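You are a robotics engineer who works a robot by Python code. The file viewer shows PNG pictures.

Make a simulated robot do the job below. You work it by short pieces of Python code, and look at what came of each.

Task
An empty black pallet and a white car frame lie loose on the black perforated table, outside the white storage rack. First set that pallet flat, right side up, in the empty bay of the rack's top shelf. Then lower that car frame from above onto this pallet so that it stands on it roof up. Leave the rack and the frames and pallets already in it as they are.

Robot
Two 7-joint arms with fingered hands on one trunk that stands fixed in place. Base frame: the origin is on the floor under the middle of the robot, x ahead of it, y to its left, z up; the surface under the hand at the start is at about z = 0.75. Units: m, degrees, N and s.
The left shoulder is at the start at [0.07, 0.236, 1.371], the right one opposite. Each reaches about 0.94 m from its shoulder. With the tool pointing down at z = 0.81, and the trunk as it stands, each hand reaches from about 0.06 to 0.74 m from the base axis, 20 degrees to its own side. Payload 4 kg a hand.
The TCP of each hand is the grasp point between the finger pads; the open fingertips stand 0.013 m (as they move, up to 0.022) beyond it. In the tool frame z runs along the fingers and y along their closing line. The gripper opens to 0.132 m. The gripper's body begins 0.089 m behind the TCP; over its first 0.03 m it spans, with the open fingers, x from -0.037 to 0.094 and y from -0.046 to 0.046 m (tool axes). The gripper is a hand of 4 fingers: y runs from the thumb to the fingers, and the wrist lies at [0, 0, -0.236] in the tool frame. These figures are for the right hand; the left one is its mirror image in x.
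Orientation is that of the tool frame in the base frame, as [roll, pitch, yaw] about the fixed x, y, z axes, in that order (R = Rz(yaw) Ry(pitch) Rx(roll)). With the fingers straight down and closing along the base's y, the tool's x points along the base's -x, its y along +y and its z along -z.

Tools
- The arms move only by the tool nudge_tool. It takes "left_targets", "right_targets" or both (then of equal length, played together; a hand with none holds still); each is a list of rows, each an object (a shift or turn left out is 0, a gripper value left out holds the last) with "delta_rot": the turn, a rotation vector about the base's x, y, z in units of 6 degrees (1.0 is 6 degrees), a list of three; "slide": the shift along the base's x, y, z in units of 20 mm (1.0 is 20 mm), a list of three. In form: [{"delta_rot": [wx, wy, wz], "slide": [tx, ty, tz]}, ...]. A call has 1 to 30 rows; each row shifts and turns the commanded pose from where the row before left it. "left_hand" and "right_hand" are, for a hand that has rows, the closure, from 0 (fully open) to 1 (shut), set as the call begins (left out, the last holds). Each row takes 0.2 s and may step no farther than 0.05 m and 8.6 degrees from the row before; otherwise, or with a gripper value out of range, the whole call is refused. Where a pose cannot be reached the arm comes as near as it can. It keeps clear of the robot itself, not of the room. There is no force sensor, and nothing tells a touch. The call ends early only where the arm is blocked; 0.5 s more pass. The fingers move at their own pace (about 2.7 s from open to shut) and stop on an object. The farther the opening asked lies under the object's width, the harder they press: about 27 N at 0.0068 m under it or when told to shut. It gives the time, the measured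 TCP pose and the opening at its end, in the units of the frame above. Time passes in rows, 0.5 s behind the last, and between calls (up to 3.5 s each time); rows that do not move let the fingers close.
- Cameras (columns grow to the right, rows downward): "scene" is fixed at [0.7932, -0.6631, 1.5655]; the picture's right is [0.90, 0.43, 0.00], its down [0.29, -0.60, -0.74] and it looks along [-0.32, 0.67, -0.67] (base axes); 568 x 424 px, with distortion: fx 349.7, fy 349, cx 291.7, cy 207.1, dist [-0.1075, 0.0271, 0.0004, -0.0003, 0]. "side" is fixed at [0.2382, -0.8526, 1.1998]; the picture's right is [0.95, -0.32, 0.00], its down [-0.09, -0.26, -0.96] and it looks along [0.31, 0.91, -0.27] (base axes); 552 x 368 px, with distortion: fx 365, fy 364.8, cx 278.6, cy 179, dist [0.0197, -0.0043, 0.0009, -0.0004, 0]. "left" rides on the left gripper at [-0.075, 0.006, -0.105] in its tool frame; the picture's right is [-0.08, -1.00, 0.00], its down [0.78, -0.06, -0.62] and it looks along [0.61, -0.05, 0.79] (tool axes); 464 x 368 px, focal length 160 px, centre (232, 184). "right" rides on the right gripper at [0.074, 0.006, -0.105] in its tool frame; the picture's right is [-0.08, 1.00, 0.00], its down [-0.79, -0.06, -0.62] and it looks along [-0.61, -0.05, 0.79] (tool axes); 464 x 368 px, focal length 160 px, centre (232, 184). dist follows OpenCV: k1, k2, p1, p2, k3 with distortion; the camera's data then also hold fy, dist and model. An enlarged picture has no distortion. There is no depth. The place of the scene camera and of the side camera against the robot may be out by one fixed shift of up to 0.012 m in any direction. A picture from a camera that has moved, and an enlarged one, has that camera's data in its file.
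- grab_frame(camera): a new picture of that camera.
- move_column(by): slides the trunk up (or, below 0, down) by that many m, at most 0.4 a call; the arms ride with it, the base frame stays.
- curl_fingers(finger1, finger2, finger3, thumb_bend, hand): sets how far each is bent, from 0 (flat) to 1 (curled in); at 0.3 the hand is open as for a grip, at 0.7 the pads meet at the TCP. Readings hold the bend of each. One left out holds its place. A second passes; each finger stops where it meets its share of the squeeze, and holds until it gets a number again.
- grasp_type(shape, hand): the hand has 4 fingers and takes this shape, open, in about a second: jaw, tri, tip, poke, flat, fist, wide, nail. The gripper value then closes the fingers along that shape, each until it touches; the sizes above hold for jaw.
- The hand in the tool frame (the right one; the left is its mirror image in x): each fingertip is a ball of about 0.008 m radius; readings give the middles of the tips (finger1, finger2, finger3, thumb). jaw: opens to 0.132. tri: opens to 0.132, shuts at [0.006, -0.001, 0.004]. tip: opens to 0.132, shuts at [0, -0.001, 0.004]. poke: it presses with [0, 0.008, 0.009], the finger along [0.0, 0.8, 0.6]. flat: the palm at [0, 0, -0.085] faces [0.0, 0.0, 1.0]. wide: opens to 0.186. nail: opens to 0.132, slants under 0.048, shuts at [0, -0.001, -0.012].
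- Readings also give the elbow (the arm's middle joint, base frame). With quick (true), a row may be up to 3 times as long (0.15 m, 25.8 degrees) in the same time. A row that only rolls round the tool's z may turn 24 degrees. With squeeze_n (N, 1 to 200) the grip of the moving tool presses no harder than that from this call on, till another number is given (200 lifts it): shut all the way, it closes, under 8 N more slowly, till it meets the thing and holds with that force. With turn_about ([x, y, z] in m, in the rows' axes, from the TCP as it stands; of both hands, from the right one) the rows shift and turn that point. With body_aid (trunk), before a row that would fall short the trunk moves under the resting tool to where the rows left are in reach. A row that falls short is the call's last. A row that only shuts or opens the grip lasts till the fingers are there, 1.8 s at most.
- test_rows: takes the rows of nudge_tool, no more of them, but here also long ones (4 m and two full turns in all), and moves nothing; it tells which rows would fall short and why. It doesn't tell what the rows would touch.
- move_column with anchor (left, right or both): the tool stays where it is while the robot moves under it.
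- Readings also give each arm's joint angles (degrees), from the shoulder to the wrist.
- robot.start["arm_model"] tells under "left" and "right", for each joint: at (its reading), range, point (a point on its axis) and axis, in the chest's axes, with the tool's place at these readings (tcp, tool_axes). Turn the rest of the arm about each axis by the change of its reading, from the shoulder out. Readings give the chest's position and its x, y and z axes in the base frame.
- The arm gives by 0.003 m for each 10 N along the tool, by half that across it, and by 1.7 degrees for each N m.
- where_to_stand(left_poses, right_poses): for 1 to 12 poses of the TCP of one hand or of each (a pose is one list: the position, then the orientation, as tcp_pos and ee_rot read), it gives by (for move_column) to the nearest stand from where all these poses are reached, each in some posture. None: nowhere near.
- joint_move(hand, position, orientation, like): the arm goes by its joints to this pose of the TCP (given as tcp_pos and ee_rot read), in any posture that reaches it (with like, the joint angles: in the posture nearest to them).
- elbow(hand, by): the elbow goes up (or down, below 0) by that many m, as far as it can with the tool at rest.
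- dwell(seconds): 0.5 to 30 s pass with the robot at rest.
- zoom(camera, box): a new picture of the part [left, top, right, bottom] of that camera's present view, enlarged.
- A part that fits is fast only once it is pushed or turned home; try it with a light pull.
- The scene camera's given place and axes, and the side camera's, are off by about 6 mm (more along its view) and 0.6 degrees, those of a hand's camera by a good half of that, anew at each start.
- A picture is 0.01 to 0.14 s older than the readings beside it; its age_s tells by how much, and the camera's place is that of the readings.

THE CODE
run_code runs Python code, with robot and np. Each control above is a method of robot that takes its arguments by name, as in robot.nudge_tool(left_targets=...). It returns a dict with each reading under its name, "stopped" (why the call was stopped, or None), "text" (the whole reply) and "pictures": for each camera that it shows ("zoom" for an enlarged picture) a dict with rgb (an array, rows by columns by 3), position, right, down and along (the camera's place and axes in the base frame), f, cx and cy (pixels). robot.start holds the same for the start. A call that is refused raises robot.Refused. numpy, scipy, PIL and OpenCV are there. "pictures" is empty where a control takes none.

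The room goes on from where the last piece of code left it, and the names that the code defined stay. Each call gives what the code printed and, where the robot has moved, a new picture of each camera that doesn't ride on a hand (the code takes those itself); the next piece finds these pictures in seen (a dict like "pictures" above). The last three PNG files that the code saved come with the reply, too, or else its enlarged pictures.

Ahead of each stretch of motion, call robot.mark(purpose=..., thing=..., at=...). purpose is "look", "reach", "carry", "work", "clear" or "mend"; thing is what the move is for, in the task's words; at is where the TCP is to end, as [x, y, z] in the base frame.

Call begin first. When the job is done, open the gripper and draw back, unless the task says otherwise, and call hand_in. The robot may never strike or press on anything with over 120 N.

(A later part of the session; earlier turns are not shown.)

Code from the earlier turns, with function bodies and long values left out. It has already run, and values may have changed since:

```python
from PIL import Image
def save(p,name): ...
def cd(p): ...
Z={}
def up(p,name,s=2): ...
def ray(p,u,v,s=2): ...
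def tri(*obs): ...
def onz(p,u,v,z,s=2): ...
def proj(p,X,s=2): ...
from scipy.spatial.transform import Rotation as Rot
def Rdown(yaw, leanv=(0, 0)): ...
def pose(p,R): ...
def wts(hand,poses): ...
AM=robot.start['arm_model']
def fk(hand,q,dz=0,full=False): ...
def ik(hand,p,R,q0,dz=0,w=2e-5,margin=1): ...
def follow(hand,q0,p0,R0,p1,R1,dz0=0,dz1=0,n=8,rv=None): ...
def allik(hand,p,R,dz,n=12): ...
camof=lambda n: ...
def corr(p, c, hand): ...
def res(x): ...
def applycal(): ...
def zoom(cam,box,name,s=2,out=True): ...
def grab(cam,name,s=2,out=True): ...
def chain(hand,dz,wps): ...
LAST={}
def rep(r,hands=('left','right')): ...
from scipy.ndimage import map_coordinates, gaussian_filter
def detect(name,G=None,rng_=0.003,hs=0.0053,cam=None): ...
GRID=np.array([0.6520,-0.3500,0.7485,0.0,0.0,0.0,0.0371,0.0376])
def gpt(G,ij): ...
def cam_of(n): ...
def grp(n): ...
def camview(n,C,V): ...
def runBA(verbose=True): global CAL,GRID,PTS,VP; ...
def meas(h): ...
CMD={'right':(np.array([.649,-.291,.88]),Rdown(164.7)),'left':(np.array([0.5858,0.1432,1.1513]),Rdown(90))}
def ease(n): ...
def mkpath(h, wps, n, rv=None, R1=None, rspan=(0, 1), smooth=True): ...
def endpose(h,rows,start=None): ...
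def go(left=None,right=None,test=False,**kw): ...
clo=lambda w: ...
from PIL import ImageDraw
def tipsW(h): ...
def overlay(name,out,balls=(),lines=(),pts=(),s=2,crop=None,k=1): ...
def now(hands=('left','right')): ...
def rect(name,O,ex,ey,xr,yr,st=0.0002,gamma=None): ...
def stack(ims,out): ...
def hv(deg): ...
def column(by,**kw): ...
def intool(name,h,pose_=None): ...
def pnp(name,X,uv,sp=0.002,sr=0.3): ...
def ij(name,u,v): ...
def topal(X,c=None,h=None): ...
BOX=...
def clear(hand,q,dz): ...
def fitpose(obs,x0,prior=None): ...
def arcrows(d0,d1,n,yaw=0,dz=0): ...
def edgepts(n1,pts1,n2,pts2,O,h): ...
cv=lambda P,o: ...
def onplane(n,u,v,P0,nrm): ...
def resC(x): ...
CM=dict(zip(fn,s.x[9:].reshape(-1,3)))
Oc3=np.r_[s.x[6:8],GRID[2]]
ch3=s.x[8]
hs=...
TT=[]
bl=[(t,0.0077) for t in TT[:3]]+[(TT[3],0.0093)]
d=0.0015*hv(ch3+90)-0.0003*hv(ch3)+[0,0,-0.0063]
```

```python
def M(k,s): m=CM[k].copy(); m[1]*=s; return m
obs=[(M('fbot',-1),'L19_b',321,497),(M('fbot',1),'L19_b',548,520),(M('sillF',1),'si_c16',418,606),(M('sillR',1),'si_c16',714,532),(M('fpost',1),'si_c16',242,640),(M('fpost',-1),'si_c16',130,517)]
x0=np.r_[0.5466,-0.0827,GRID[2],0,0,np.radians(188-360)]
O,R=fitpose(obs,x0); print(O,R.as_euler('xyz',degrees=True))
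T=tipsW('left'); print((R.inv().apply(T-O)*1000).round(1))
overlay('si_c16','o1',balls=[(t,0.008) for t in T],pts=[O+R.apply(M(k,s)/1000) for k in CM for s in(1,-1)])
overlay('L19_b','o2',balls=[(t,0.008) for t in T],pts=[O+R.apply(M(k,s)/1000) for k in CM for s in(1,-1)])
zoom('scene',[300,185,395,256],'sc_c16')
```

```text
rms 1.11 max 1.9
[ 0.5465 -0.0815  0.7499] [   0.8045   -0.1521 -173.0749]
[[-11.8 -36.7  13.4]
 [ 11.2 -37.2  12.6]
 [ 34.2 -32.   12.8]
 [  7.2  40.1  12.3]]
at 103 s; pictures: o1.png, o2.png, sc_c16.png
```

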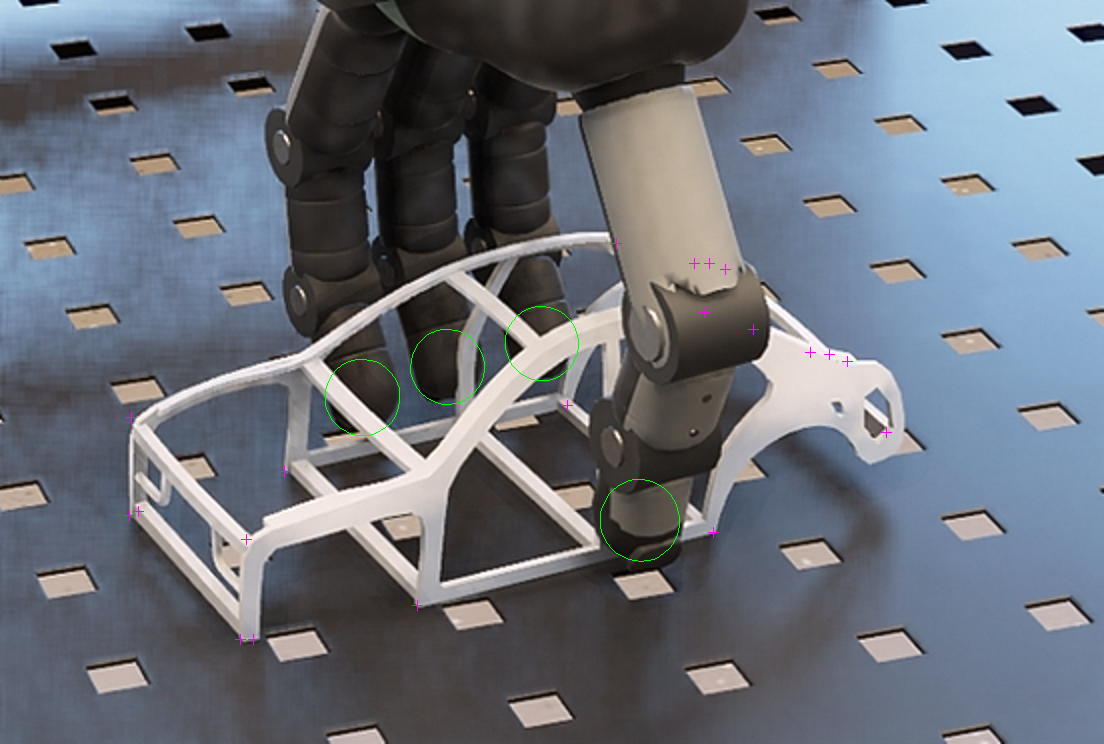

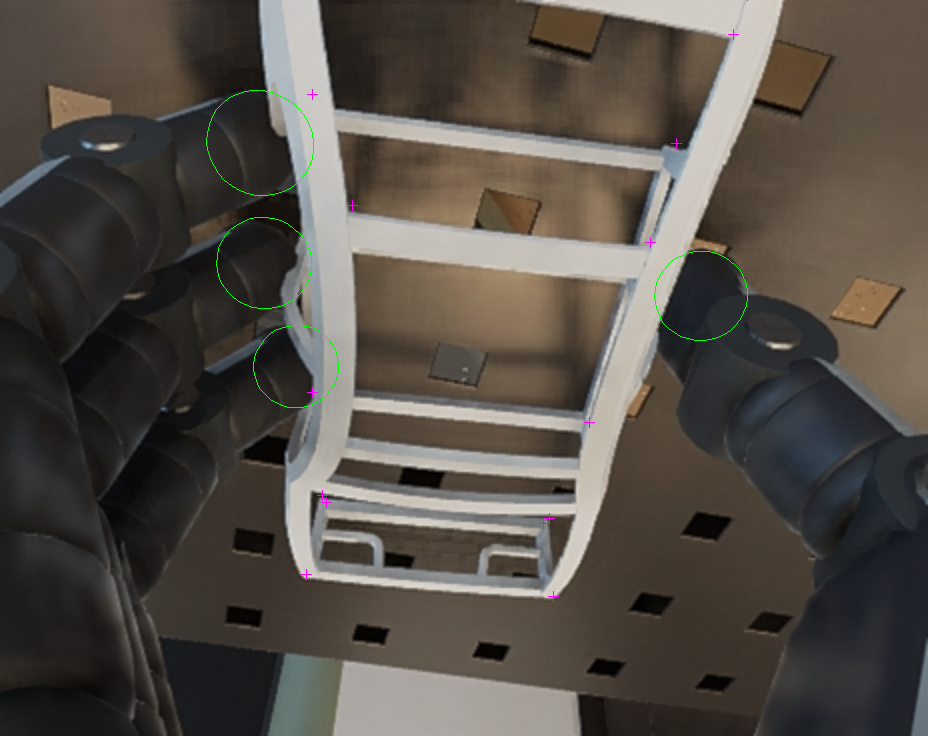

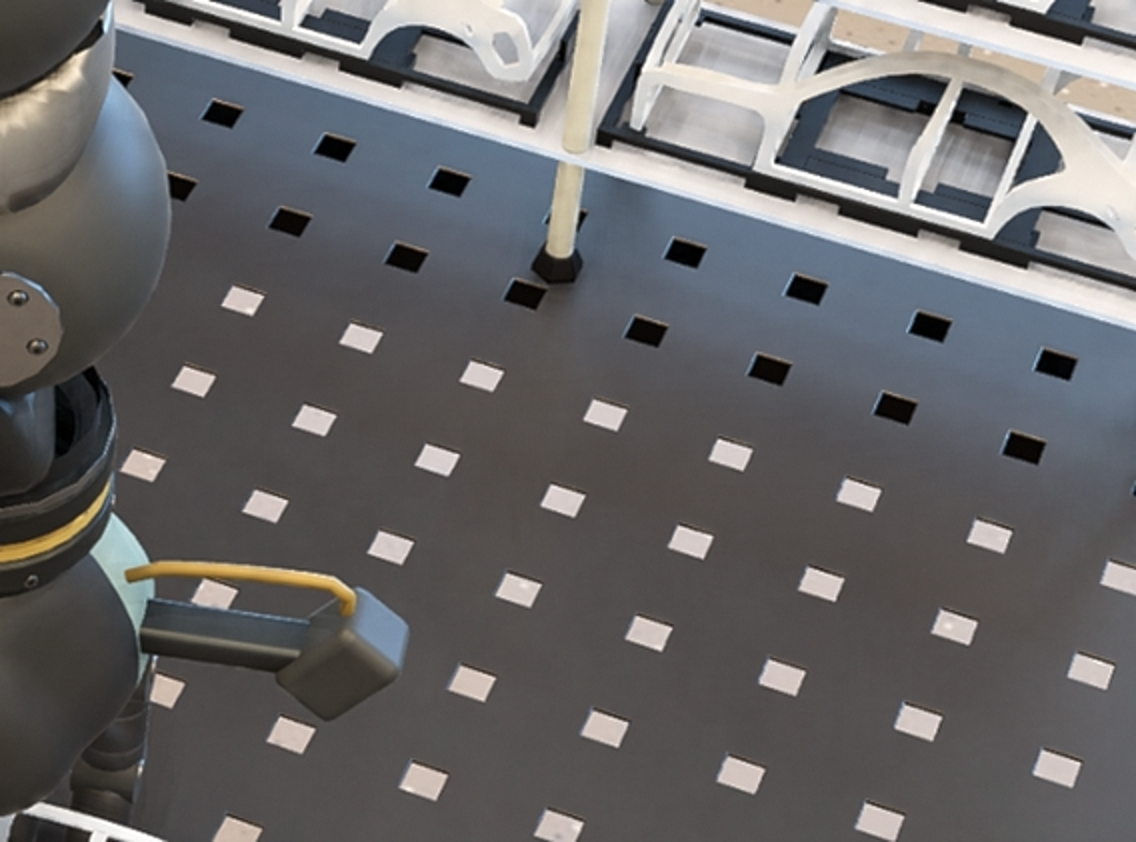

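```python
robot.mark(purpose='carry',thing='car frame',at=[0.682,0.265,1.061])
pbefore=meas('left')
go(left=[{'slide':[0,0,0.1]},{'slide':[0,0,0.2]},{'slide':[0,0,0.2]},{'slide':[0,0,0.1]}])
zoom('left',[134,115,324,270],'L20_b')
zoom('side',[253,222,345,284],'si_c17')
```

```text
t 104.6 stopped None
left [0.5361, -0.0823, 0.78] [179.7, -0.1, -170.1] w 0.0585 q [76.1, -14.1, -119.4, 48.0, -61.7, 6.3, -102.9] 
   tips [[-0.0234, 0.0374, 0.0059], [-0.0004, 0.039, 0.0054], [0.0224, 0.0352, 0.0052], [0.0002, -0.0384, 0.0041]] [0.52, 0.51, 0.53, 0.53]
chest [0.005, -0.0025, 1.3203]
  cmd [ 0.5386 -0.0853  0.7802] err mm [-2.5  3.  -0.2] deg [0.28 0.15 0.06]
at 105 s; pictures: scene, side, L20_b.png, si_c17.png
```

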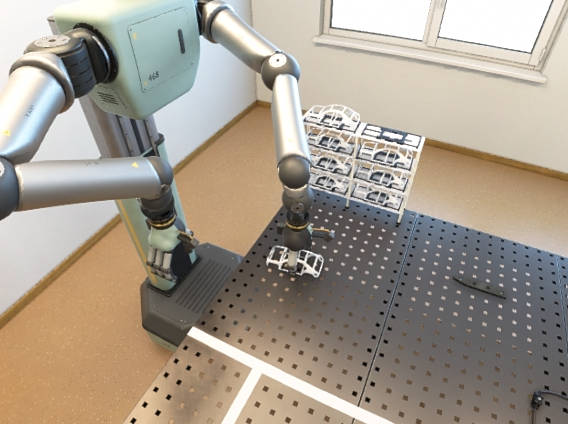

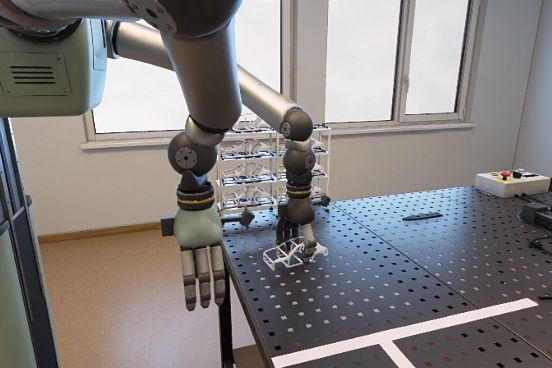

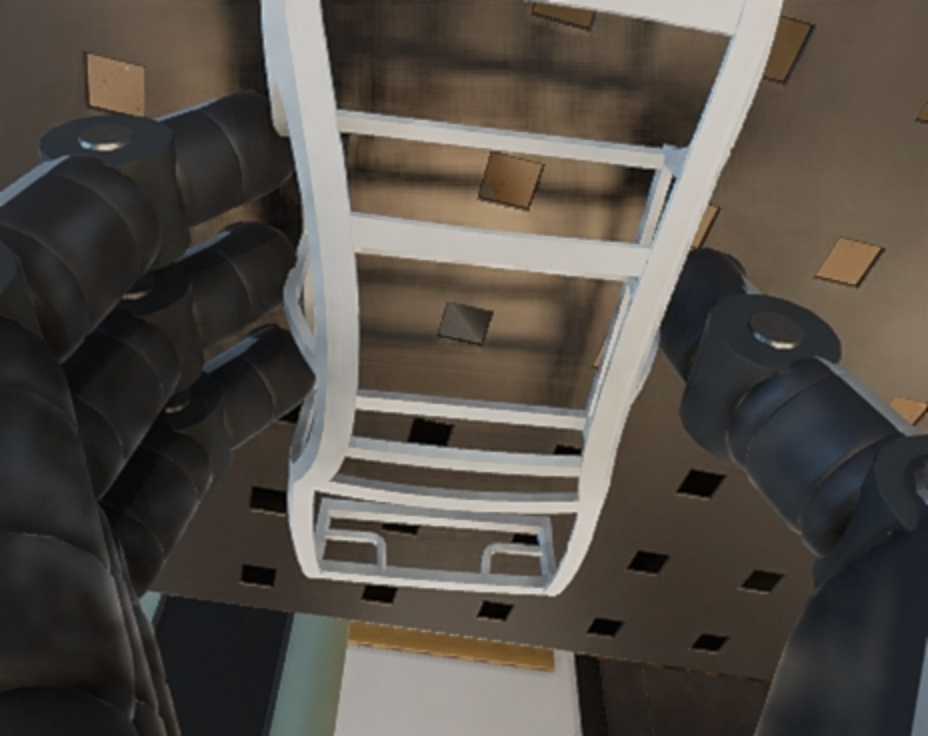

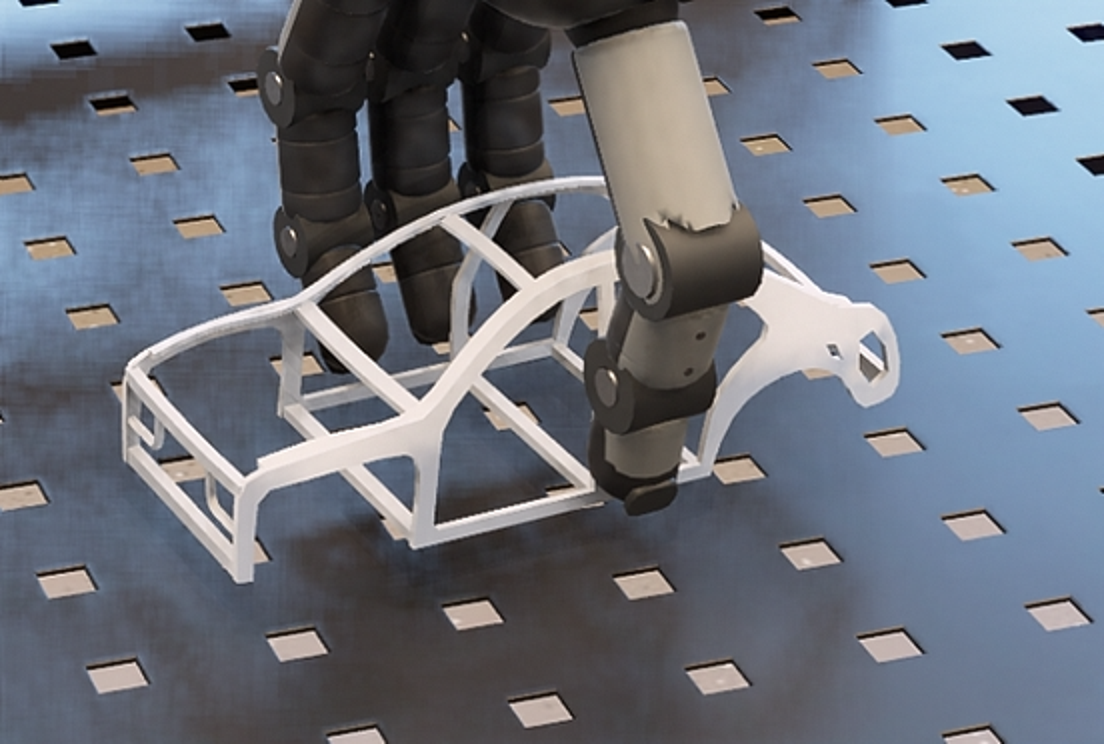

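```python
yawF=99.84-(186.93-180.3)
rows=mkpath('left',[[0.55,-0.075,0.84],[0.665,0.06,1.098],[0.6842,0.2618,1.103],[0.6842,0.2618,1.079]],29,R1=Rdown(yawF),rspan=(0.1,0.7))
go(left=rows,test=True)
p=CMD['left'][0].copy()
for i,r in enumerate(rows):
    p=p+0.02*np.array(r['slide']); print(i,p.round(3),round(np.linalg.norm(r['slide'])*20,1))
print(BOX)
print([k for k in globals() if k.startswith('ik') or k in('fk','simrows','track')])
```

```text
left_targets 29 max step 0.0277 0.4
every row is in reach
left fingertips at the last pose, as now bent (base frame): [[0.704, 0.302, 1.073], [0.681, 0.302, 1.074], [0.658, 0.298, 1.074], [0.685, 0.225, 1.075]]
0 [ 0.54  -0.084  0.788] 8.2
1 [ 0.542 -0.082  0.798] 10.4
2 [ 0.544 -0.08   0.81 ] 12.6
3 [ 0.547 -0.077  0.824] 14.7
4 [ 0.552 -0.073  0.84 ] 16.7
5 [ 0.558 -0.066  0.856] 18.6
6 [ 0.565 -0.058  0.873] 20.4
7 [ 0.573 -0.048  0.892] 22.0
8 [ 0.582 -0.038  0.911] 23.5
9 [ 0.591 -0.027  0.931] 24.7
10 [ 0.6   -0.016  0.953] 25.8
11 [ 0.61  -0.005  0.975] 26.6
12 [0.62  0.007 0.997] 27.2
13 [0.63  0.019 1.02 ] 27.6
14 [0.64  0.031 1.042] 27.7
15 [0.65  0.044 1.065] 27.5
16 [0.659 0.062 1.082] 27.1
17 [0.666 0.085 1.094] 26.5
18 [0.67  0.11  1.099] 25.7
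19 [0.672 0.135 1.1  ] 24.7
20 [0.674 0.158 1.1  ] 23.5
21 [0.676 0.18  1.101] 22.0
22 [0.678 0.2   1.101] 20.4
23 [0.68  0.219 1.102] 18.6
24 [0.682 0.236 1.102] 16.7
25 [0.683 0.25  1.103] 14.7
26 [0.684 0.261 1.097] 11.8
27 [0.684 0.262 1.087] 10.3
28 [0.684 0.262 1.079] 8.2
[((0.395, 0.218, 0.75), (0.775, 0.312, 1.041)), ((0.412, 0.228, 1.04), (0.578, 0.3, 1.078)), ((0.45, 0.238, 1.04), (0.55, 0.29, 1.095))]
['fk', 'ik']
at 105 s; pictures: scene, side
```

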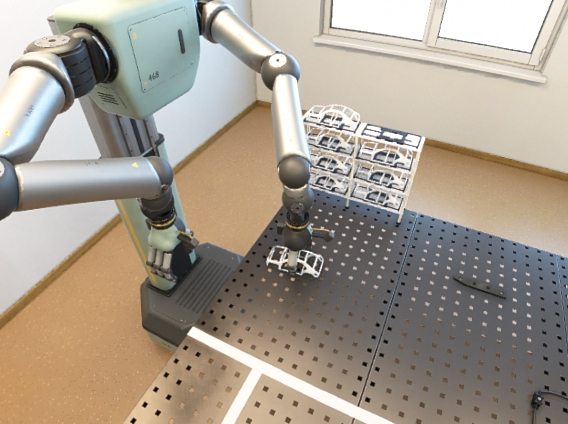

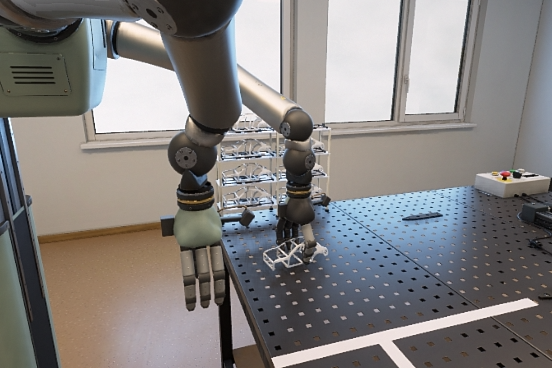

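```python
q=np.array(LAST['left_joint angles']); st=CMD['left']
for i,r in enumerate(rows):
    st=endpose('left',[r],st); q,e=ik('left',st[0],st[1],q,-0.05)
    if i%3==1: print(i,q.round(0),round(e,4),fk('left',q,-0.05,True)[2][3].round(3),round(clear('left',q,-0.05),3))
print(AM['left']['range'])
```

```text
1 [  78.  -14. -119.   48.  -63.    8. -103.] 0.0 [0.39  0.124 1.235] 0.14
4 [  83.  -11. -116.   54.  -66.    8. -103.] 0.0 [0.402 0.142 1.264] 0.149
7 [  88.   -6. -114.   58.  -69.   11. -105.] 0.0 [0.412 0.168 1.299] 0.167
10 [  95.   -2. -112.   60.  -72.   15. -109.] 0.0 [0.416 0.191 1.338] 0.184
13 [ 101.   -0. -113.   57.  -77.   22. -117.] 0.0 [0.414 0.204 1.377] 0.164
16 [ 107.    0. -117.   49.  -81.   30. -128.] 0.0 [0.407 0.208 1.409] 0.16
19 [ 109.    7. -119.   51.  -82.   32. -136.] 0.0 [0.405 0.25  1.421] 0.129
22 [ 110.   13. -122.   51.  -81.   32. -141.] 0.0 [0.4   0.287 1.423] 0.111
25 [ 110.   16. -125.   49.  -81.   33. -147.] 0.0 [0.397 0.307 1.423] 0.112
28 [ 108.   18. -125.   50.  -79.   32. -147.] 0.0 [0.398 0.317 1.411] 0.088
[[-66.0, 170.0], [-23.0, 147.0], [-147.0, 147.0], [2.0, 144.0], [-84.0, 84.0], [-115.0, 115.0], [-172.0, 172.0]]
at 105 s; pictures: none, as the robot has not moved
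```

```python
robot.mark(purpose='carry',thing='car frame',at=[0.684,0.262,1.061])
go(left=rows)
zoom('left',[134,115,324,270],'L21_b')
zoom('side',[255,100,347,162],'si_h1')
zoom('scene',[335,95,430,166],'sc_h1')
```

```text
t 110.9 stopped None
left [0.6831, 0.2653, 1.0789] [179.9, -0.1, -176.6] w 0.0585 q [113.6, 17.5, -135.4, 57.2, -69.5, 38.9, -138.9] 
   tips [[-0.0234, 0.0374, 0.0059], [-0.0004, 0.039, 0.0054], [0.0224, 0.0352, 0.0052], [0.0002, -0.0384, 0.0041]] [0.52, 0.51, 0.53, 0.53]
chest [0.0053, 0.0011, 1.319]
  cmd [0.6842 0.2618 1.079 ] err mm [-1.1  3.5 -0.1] deg [0.09 0.11 0.19]
at 111 s; pictures: scene, side, L21_b.png, si_h1.png, sc_h1.png
```

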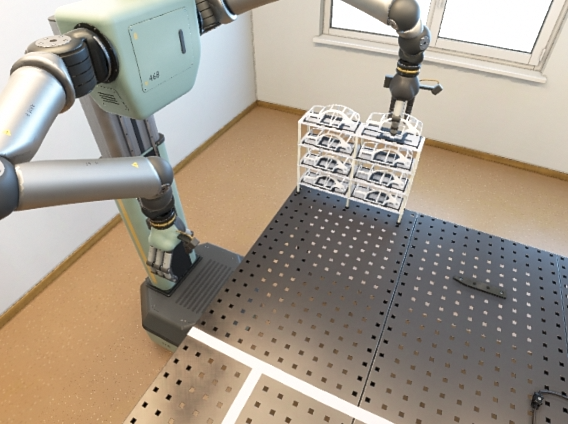

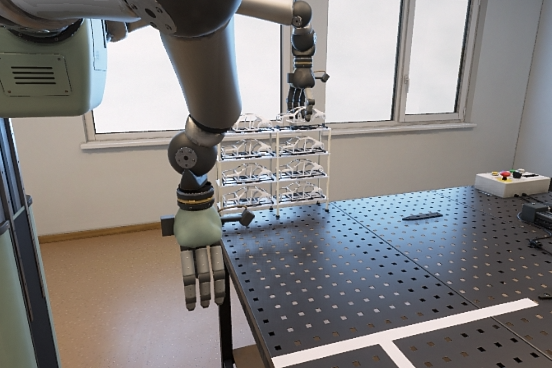

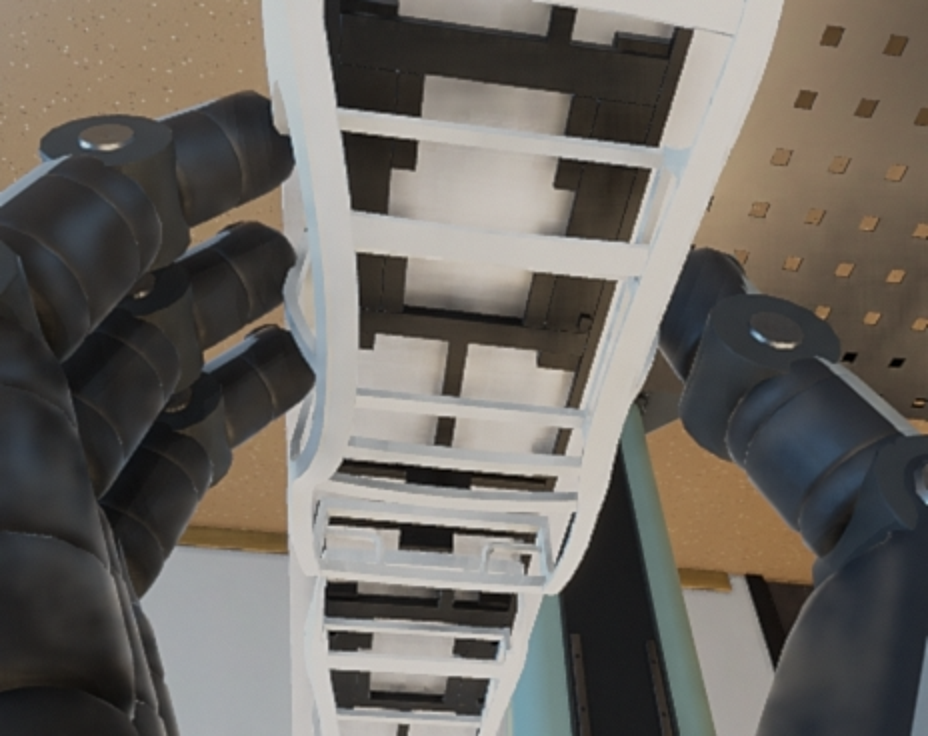

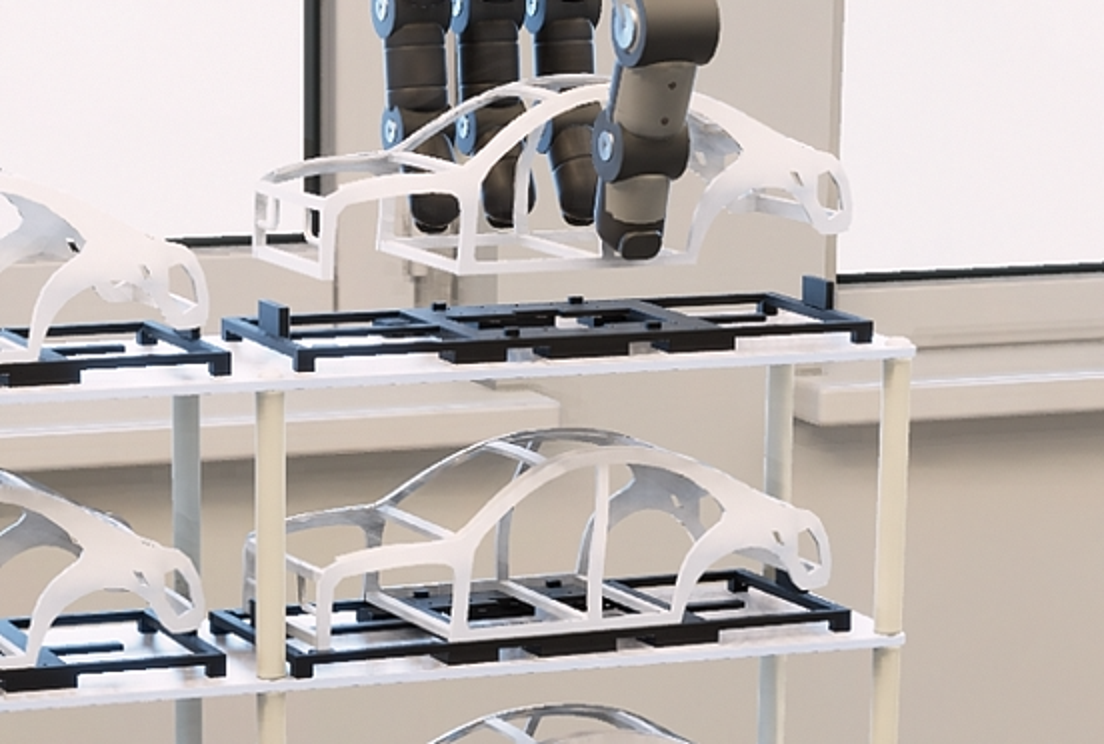

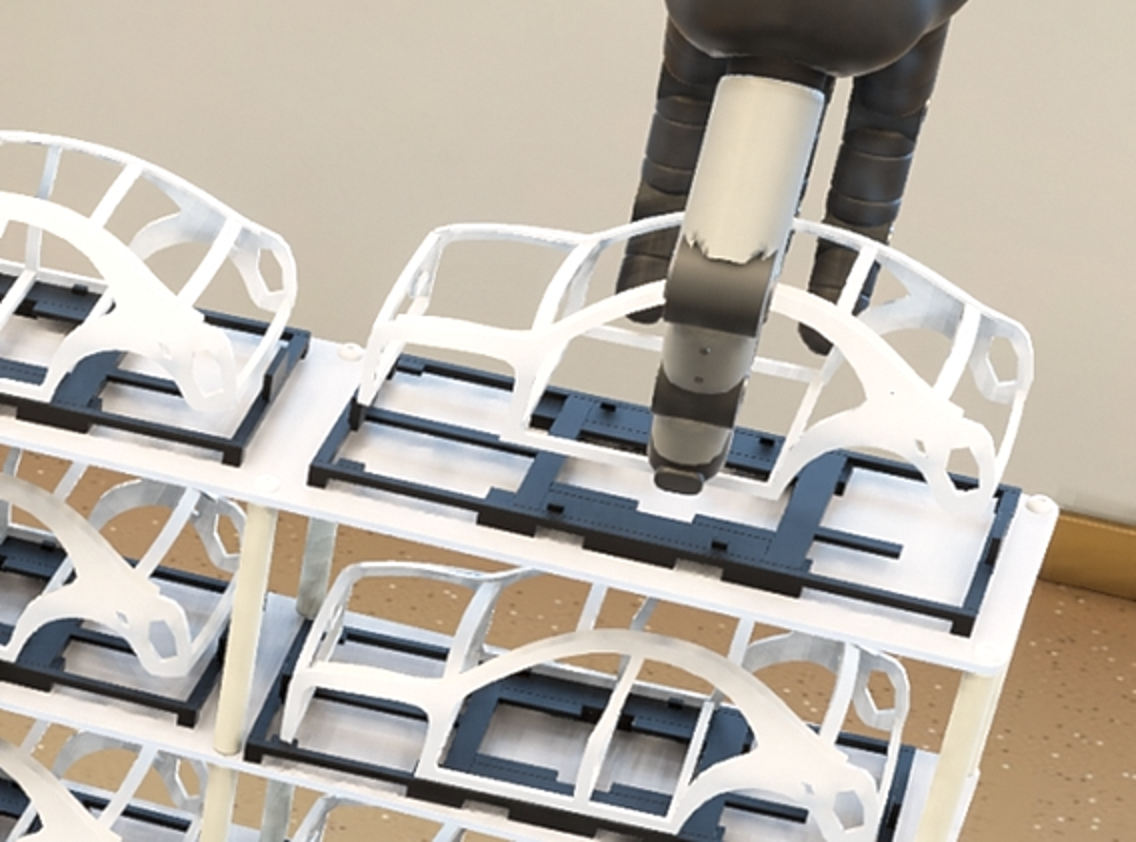

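```python
grab('left','L21')
zoom('left',[170,0,330,127],'L21_r')
zoom('left',[185,105,295,192],'L21_m')
```

```text
at 111 s; pictures: L21.png, L21_r.png, L21_m.png
```

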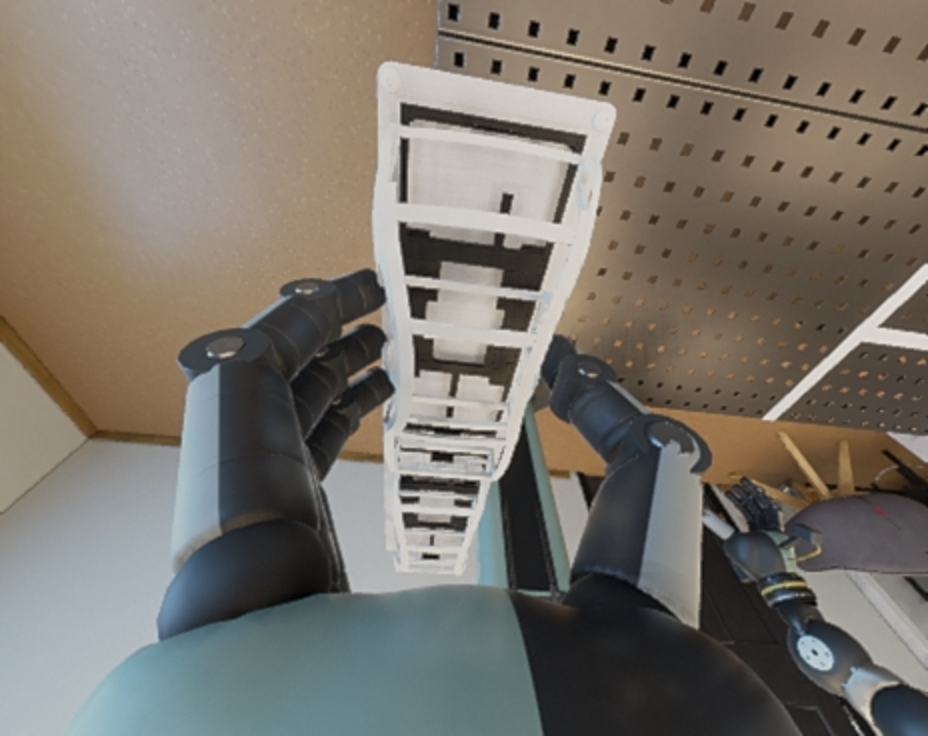

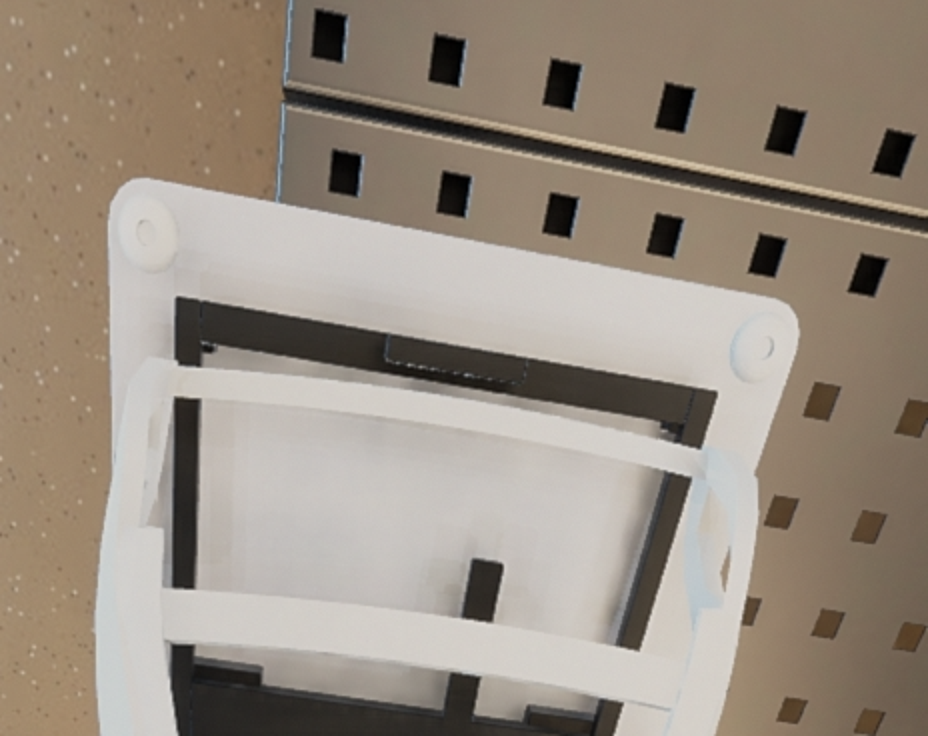

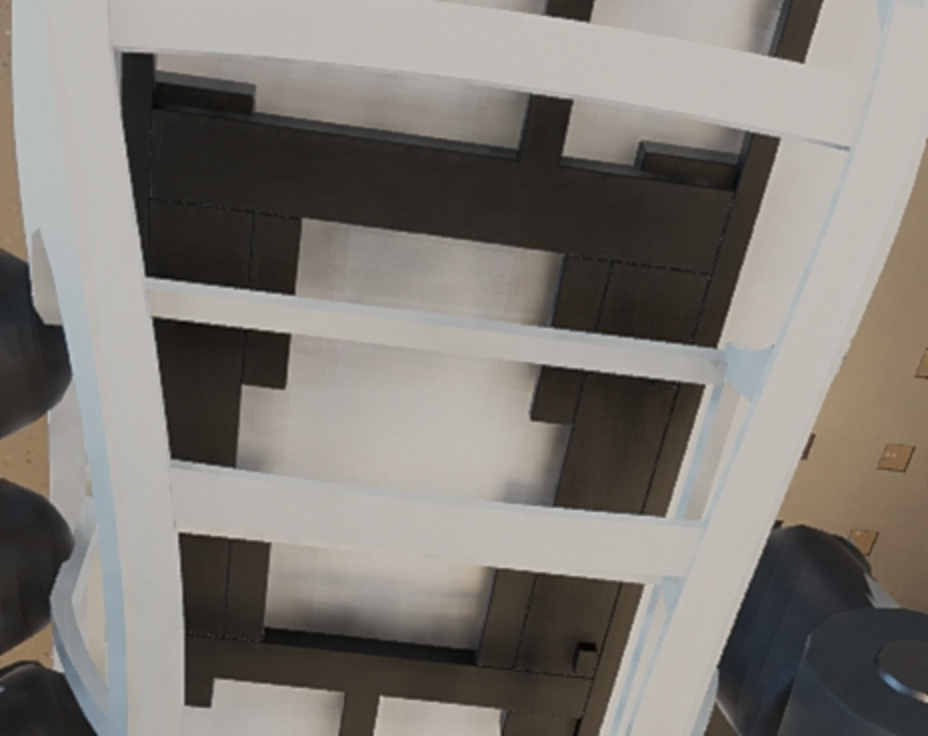

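```python
zoom('left',[190,180,266,240],'L21_f')
p,Rm=meas('left')
Oc=np.array([0.6925,0.2655,1.0613]); Rc=Rot.from_euler('z',180.4,degrees=True)
pts=[Oc+Rc.apply(M(k,s)/1000) for k in CM for s in(1,-1)]
PCn=np.array([0.6783,0.2646,1.0434]); Rp=Rot.from_euler('z',0.3,degrees=True)
pal=[PCn+Rp.apply([a*0.0827,b*0.0328,0]) for a,b in((1,1),(1,-1),(-1,-1),(-1,1),(1,1))]
def dens(l,n=20): return np.concatenate([np.linspace(a,b,n) for a,b in zip(l[:-1],l[1:])])
overlay('L21_r','o1',pts=pts+list(PTS[k] for k in('postNR','postFR')),lines=[dens(pal)])
overlay('L21_f','o2',pts=pts,lines=[dens(pal)])
```

```text
at 111 s; pictures: L21_f.png, o1.png, o2.png
```

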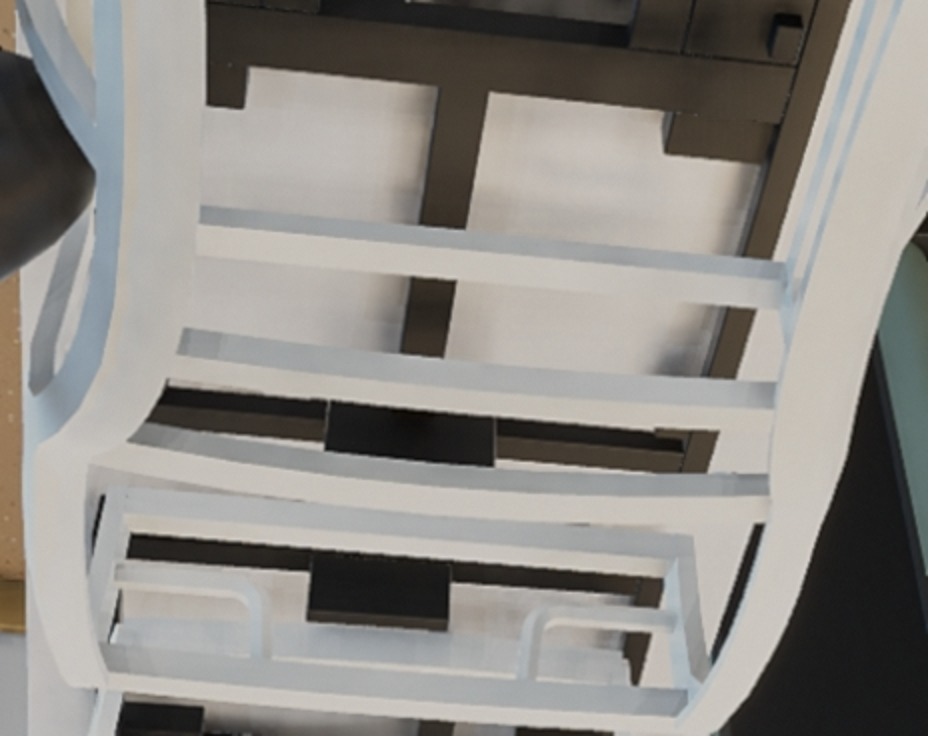

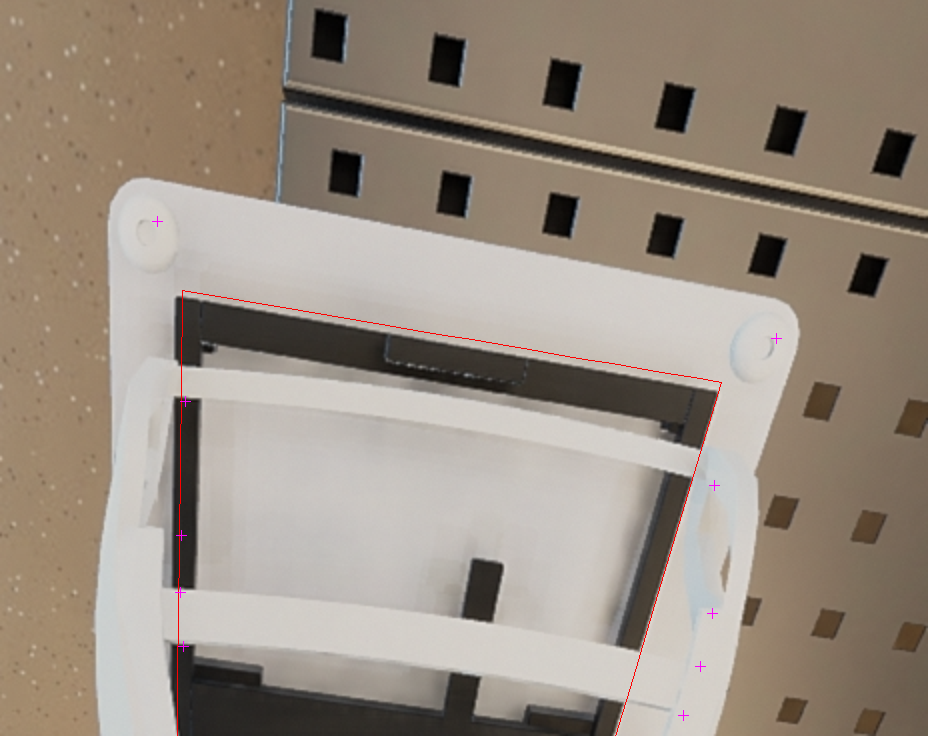

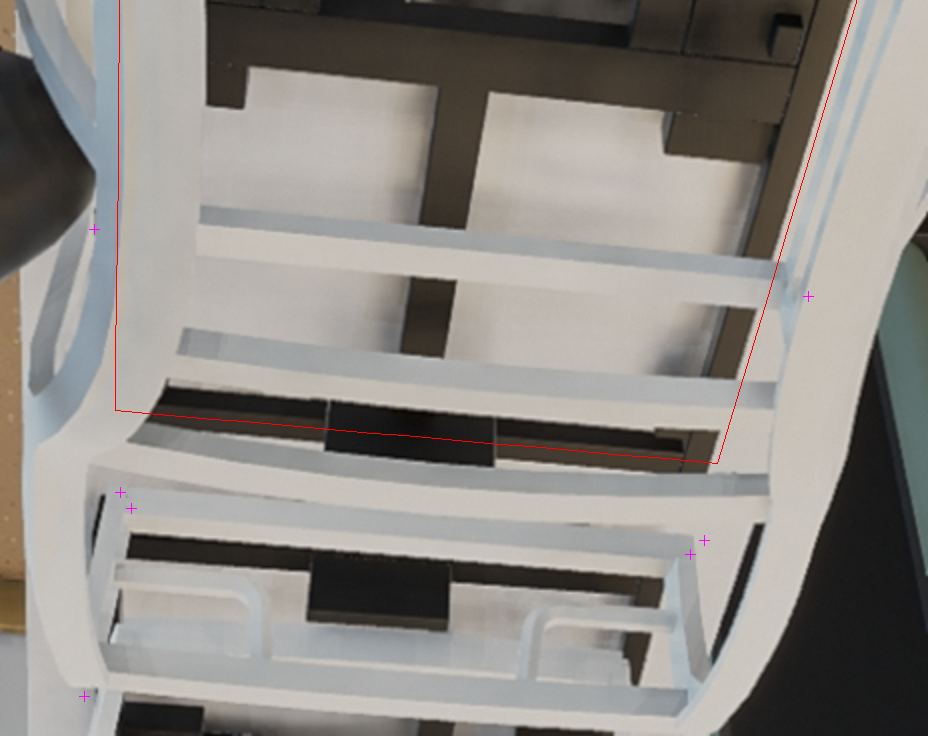

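```python
def crops(items,out,half=30,k=5,cols=4):
    W=2*half*k; rowsn=(len(items)+cols-1)//cols; sheet=Image.new('RGB',(cols*(W+4),rowsn*(W+4)))
    for i,it in enumerate(items):
        n,u,v=it[:3]; lo,hi=it[3] if len(it)>3 else (None,None)
        im=np.asarray(Z[n]['rgb']).astype(float)
        uu,vv=np.meshgrid(u-half+(np.arange(W)+.5)/k,v-half+(np.arange(W)+.5)/k)
        a=np.stack([map_coordinates(im[...,c],[vv/2-.5,uu/2-.5],order=3,mode='nearest') for c in range(3)],-1)
        if lo is None: lo,hi=np.percentile(a,1),np.percentile(a,99)
        t=Image.fromarray(np.clip((a-lo)/(hi-lo)*255,0,255).astype(np.uint8)); d=ImageDraw.Draw(t)
        for g in range(-half,half+1,10):
            d.line([((g+half)*k,0),((g+half)*k,6)],fill=(255,0,0)); d.line([(0,(g+half)*k),(6,(g+half)*k)],fill=(255,0,0))
        c=half*k; d.line([(c-6,c),(c+6,c)],fill=(255,0,0)); d.line([(c,c-6),(c,c+6)],fill=(255,0,0)); d.text((10,10),f'{n} {u},{v}',fill=(255,0,0))
        sheet.paste(t,((i%cols)*(W+4),(i//cols)*(W+4)))
    sheet.save(out+'.png')
B=(150,225)
crops([('L21_f',106,487,B),('L21_f',694,536,B),('L21_r',167,395,B),('L21_r',706,478,B),('L21_r',163,528,B),('L21_r',703,608,B),('L21_r',162,588,B),('L21_r',686,660,B),('L21_r',165,640,B),('L21_r',670,709,B),('L21_m',170,459,B),('L21_m',706,521,B)],'c1')
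D=(10,110)
crops([('L21_r',177,297),('L21_r',718,392),('L21_m',301,218,D),('L21_m',565,253,D),('L21_m',286,389,D),('L21_m',535,420,D),('L21_m',264,642,D),('L21_m',477,665,D),('L21_f',438,86,D),('L21_f',489,92,D),('L21_f',325,451,D),('L21_f',495,465,D)],'c2')
```

```text
at 111 s; pictures: c1.png, c2.png
```

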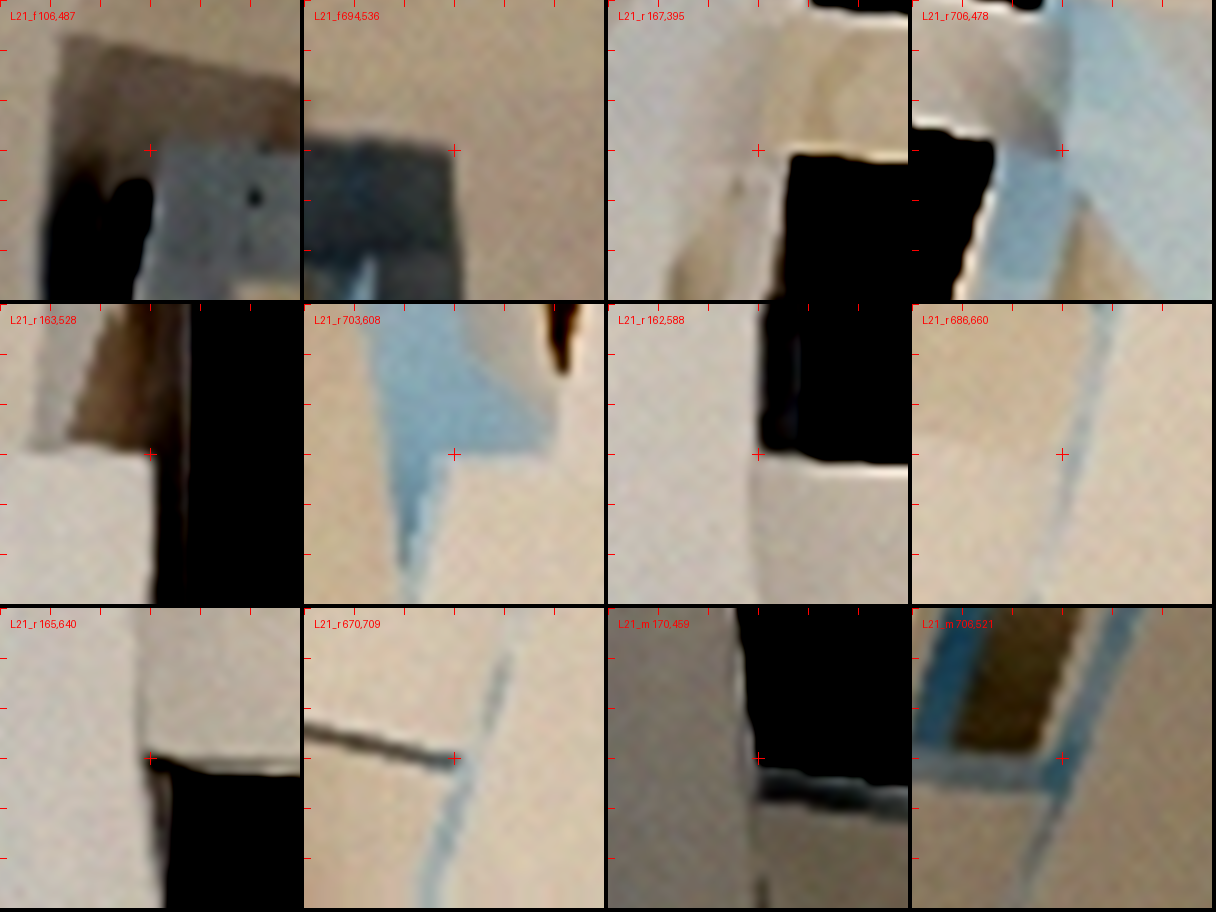

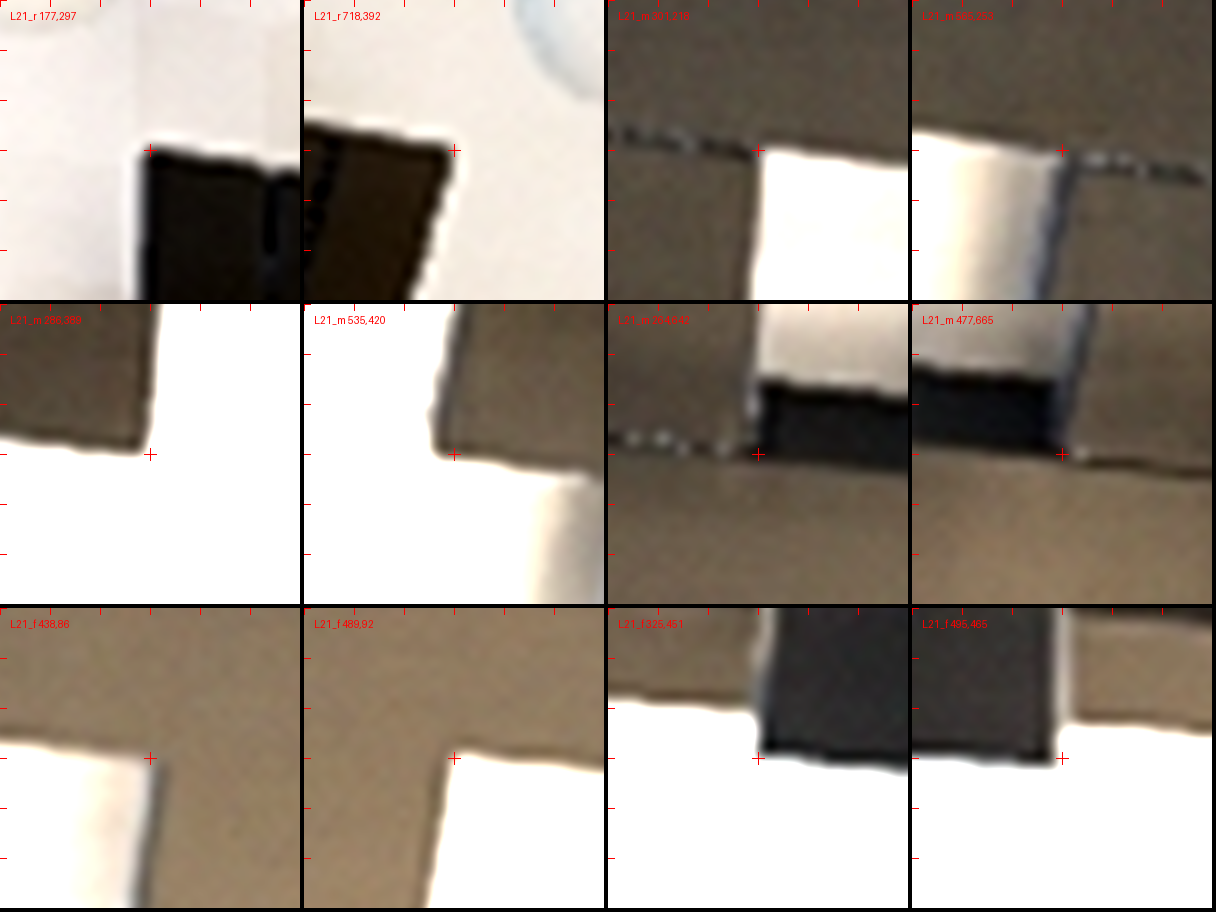

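```python
names=['FR','FL','RR','RL']; PM={'FR':(-82.7,-32.8,0),'FL':(-82.7,32.8,0),'RR':(82.7,-32.8,0),'RL':(82.7,32.8,0)}
for n in('si_h1','sc_h1'):
    it=[(n,*np.round(proj(n,PCn+Rp.apply(np.array(PM[k])/1000))).astype(int)) for k in names]
    it+=[(n,*np.round(proj(n,Oc+Rc.apply(M(k,s)/1000))).astype(int),(150,255)) for k,s in(('fpost',1),('fpost',-1),('sillF',1),('sillR',1))]
    crops(it,'c_'+n)
```

```text
at 111 s; pictures: c_si_h1.png, c_sc_h1.png
```

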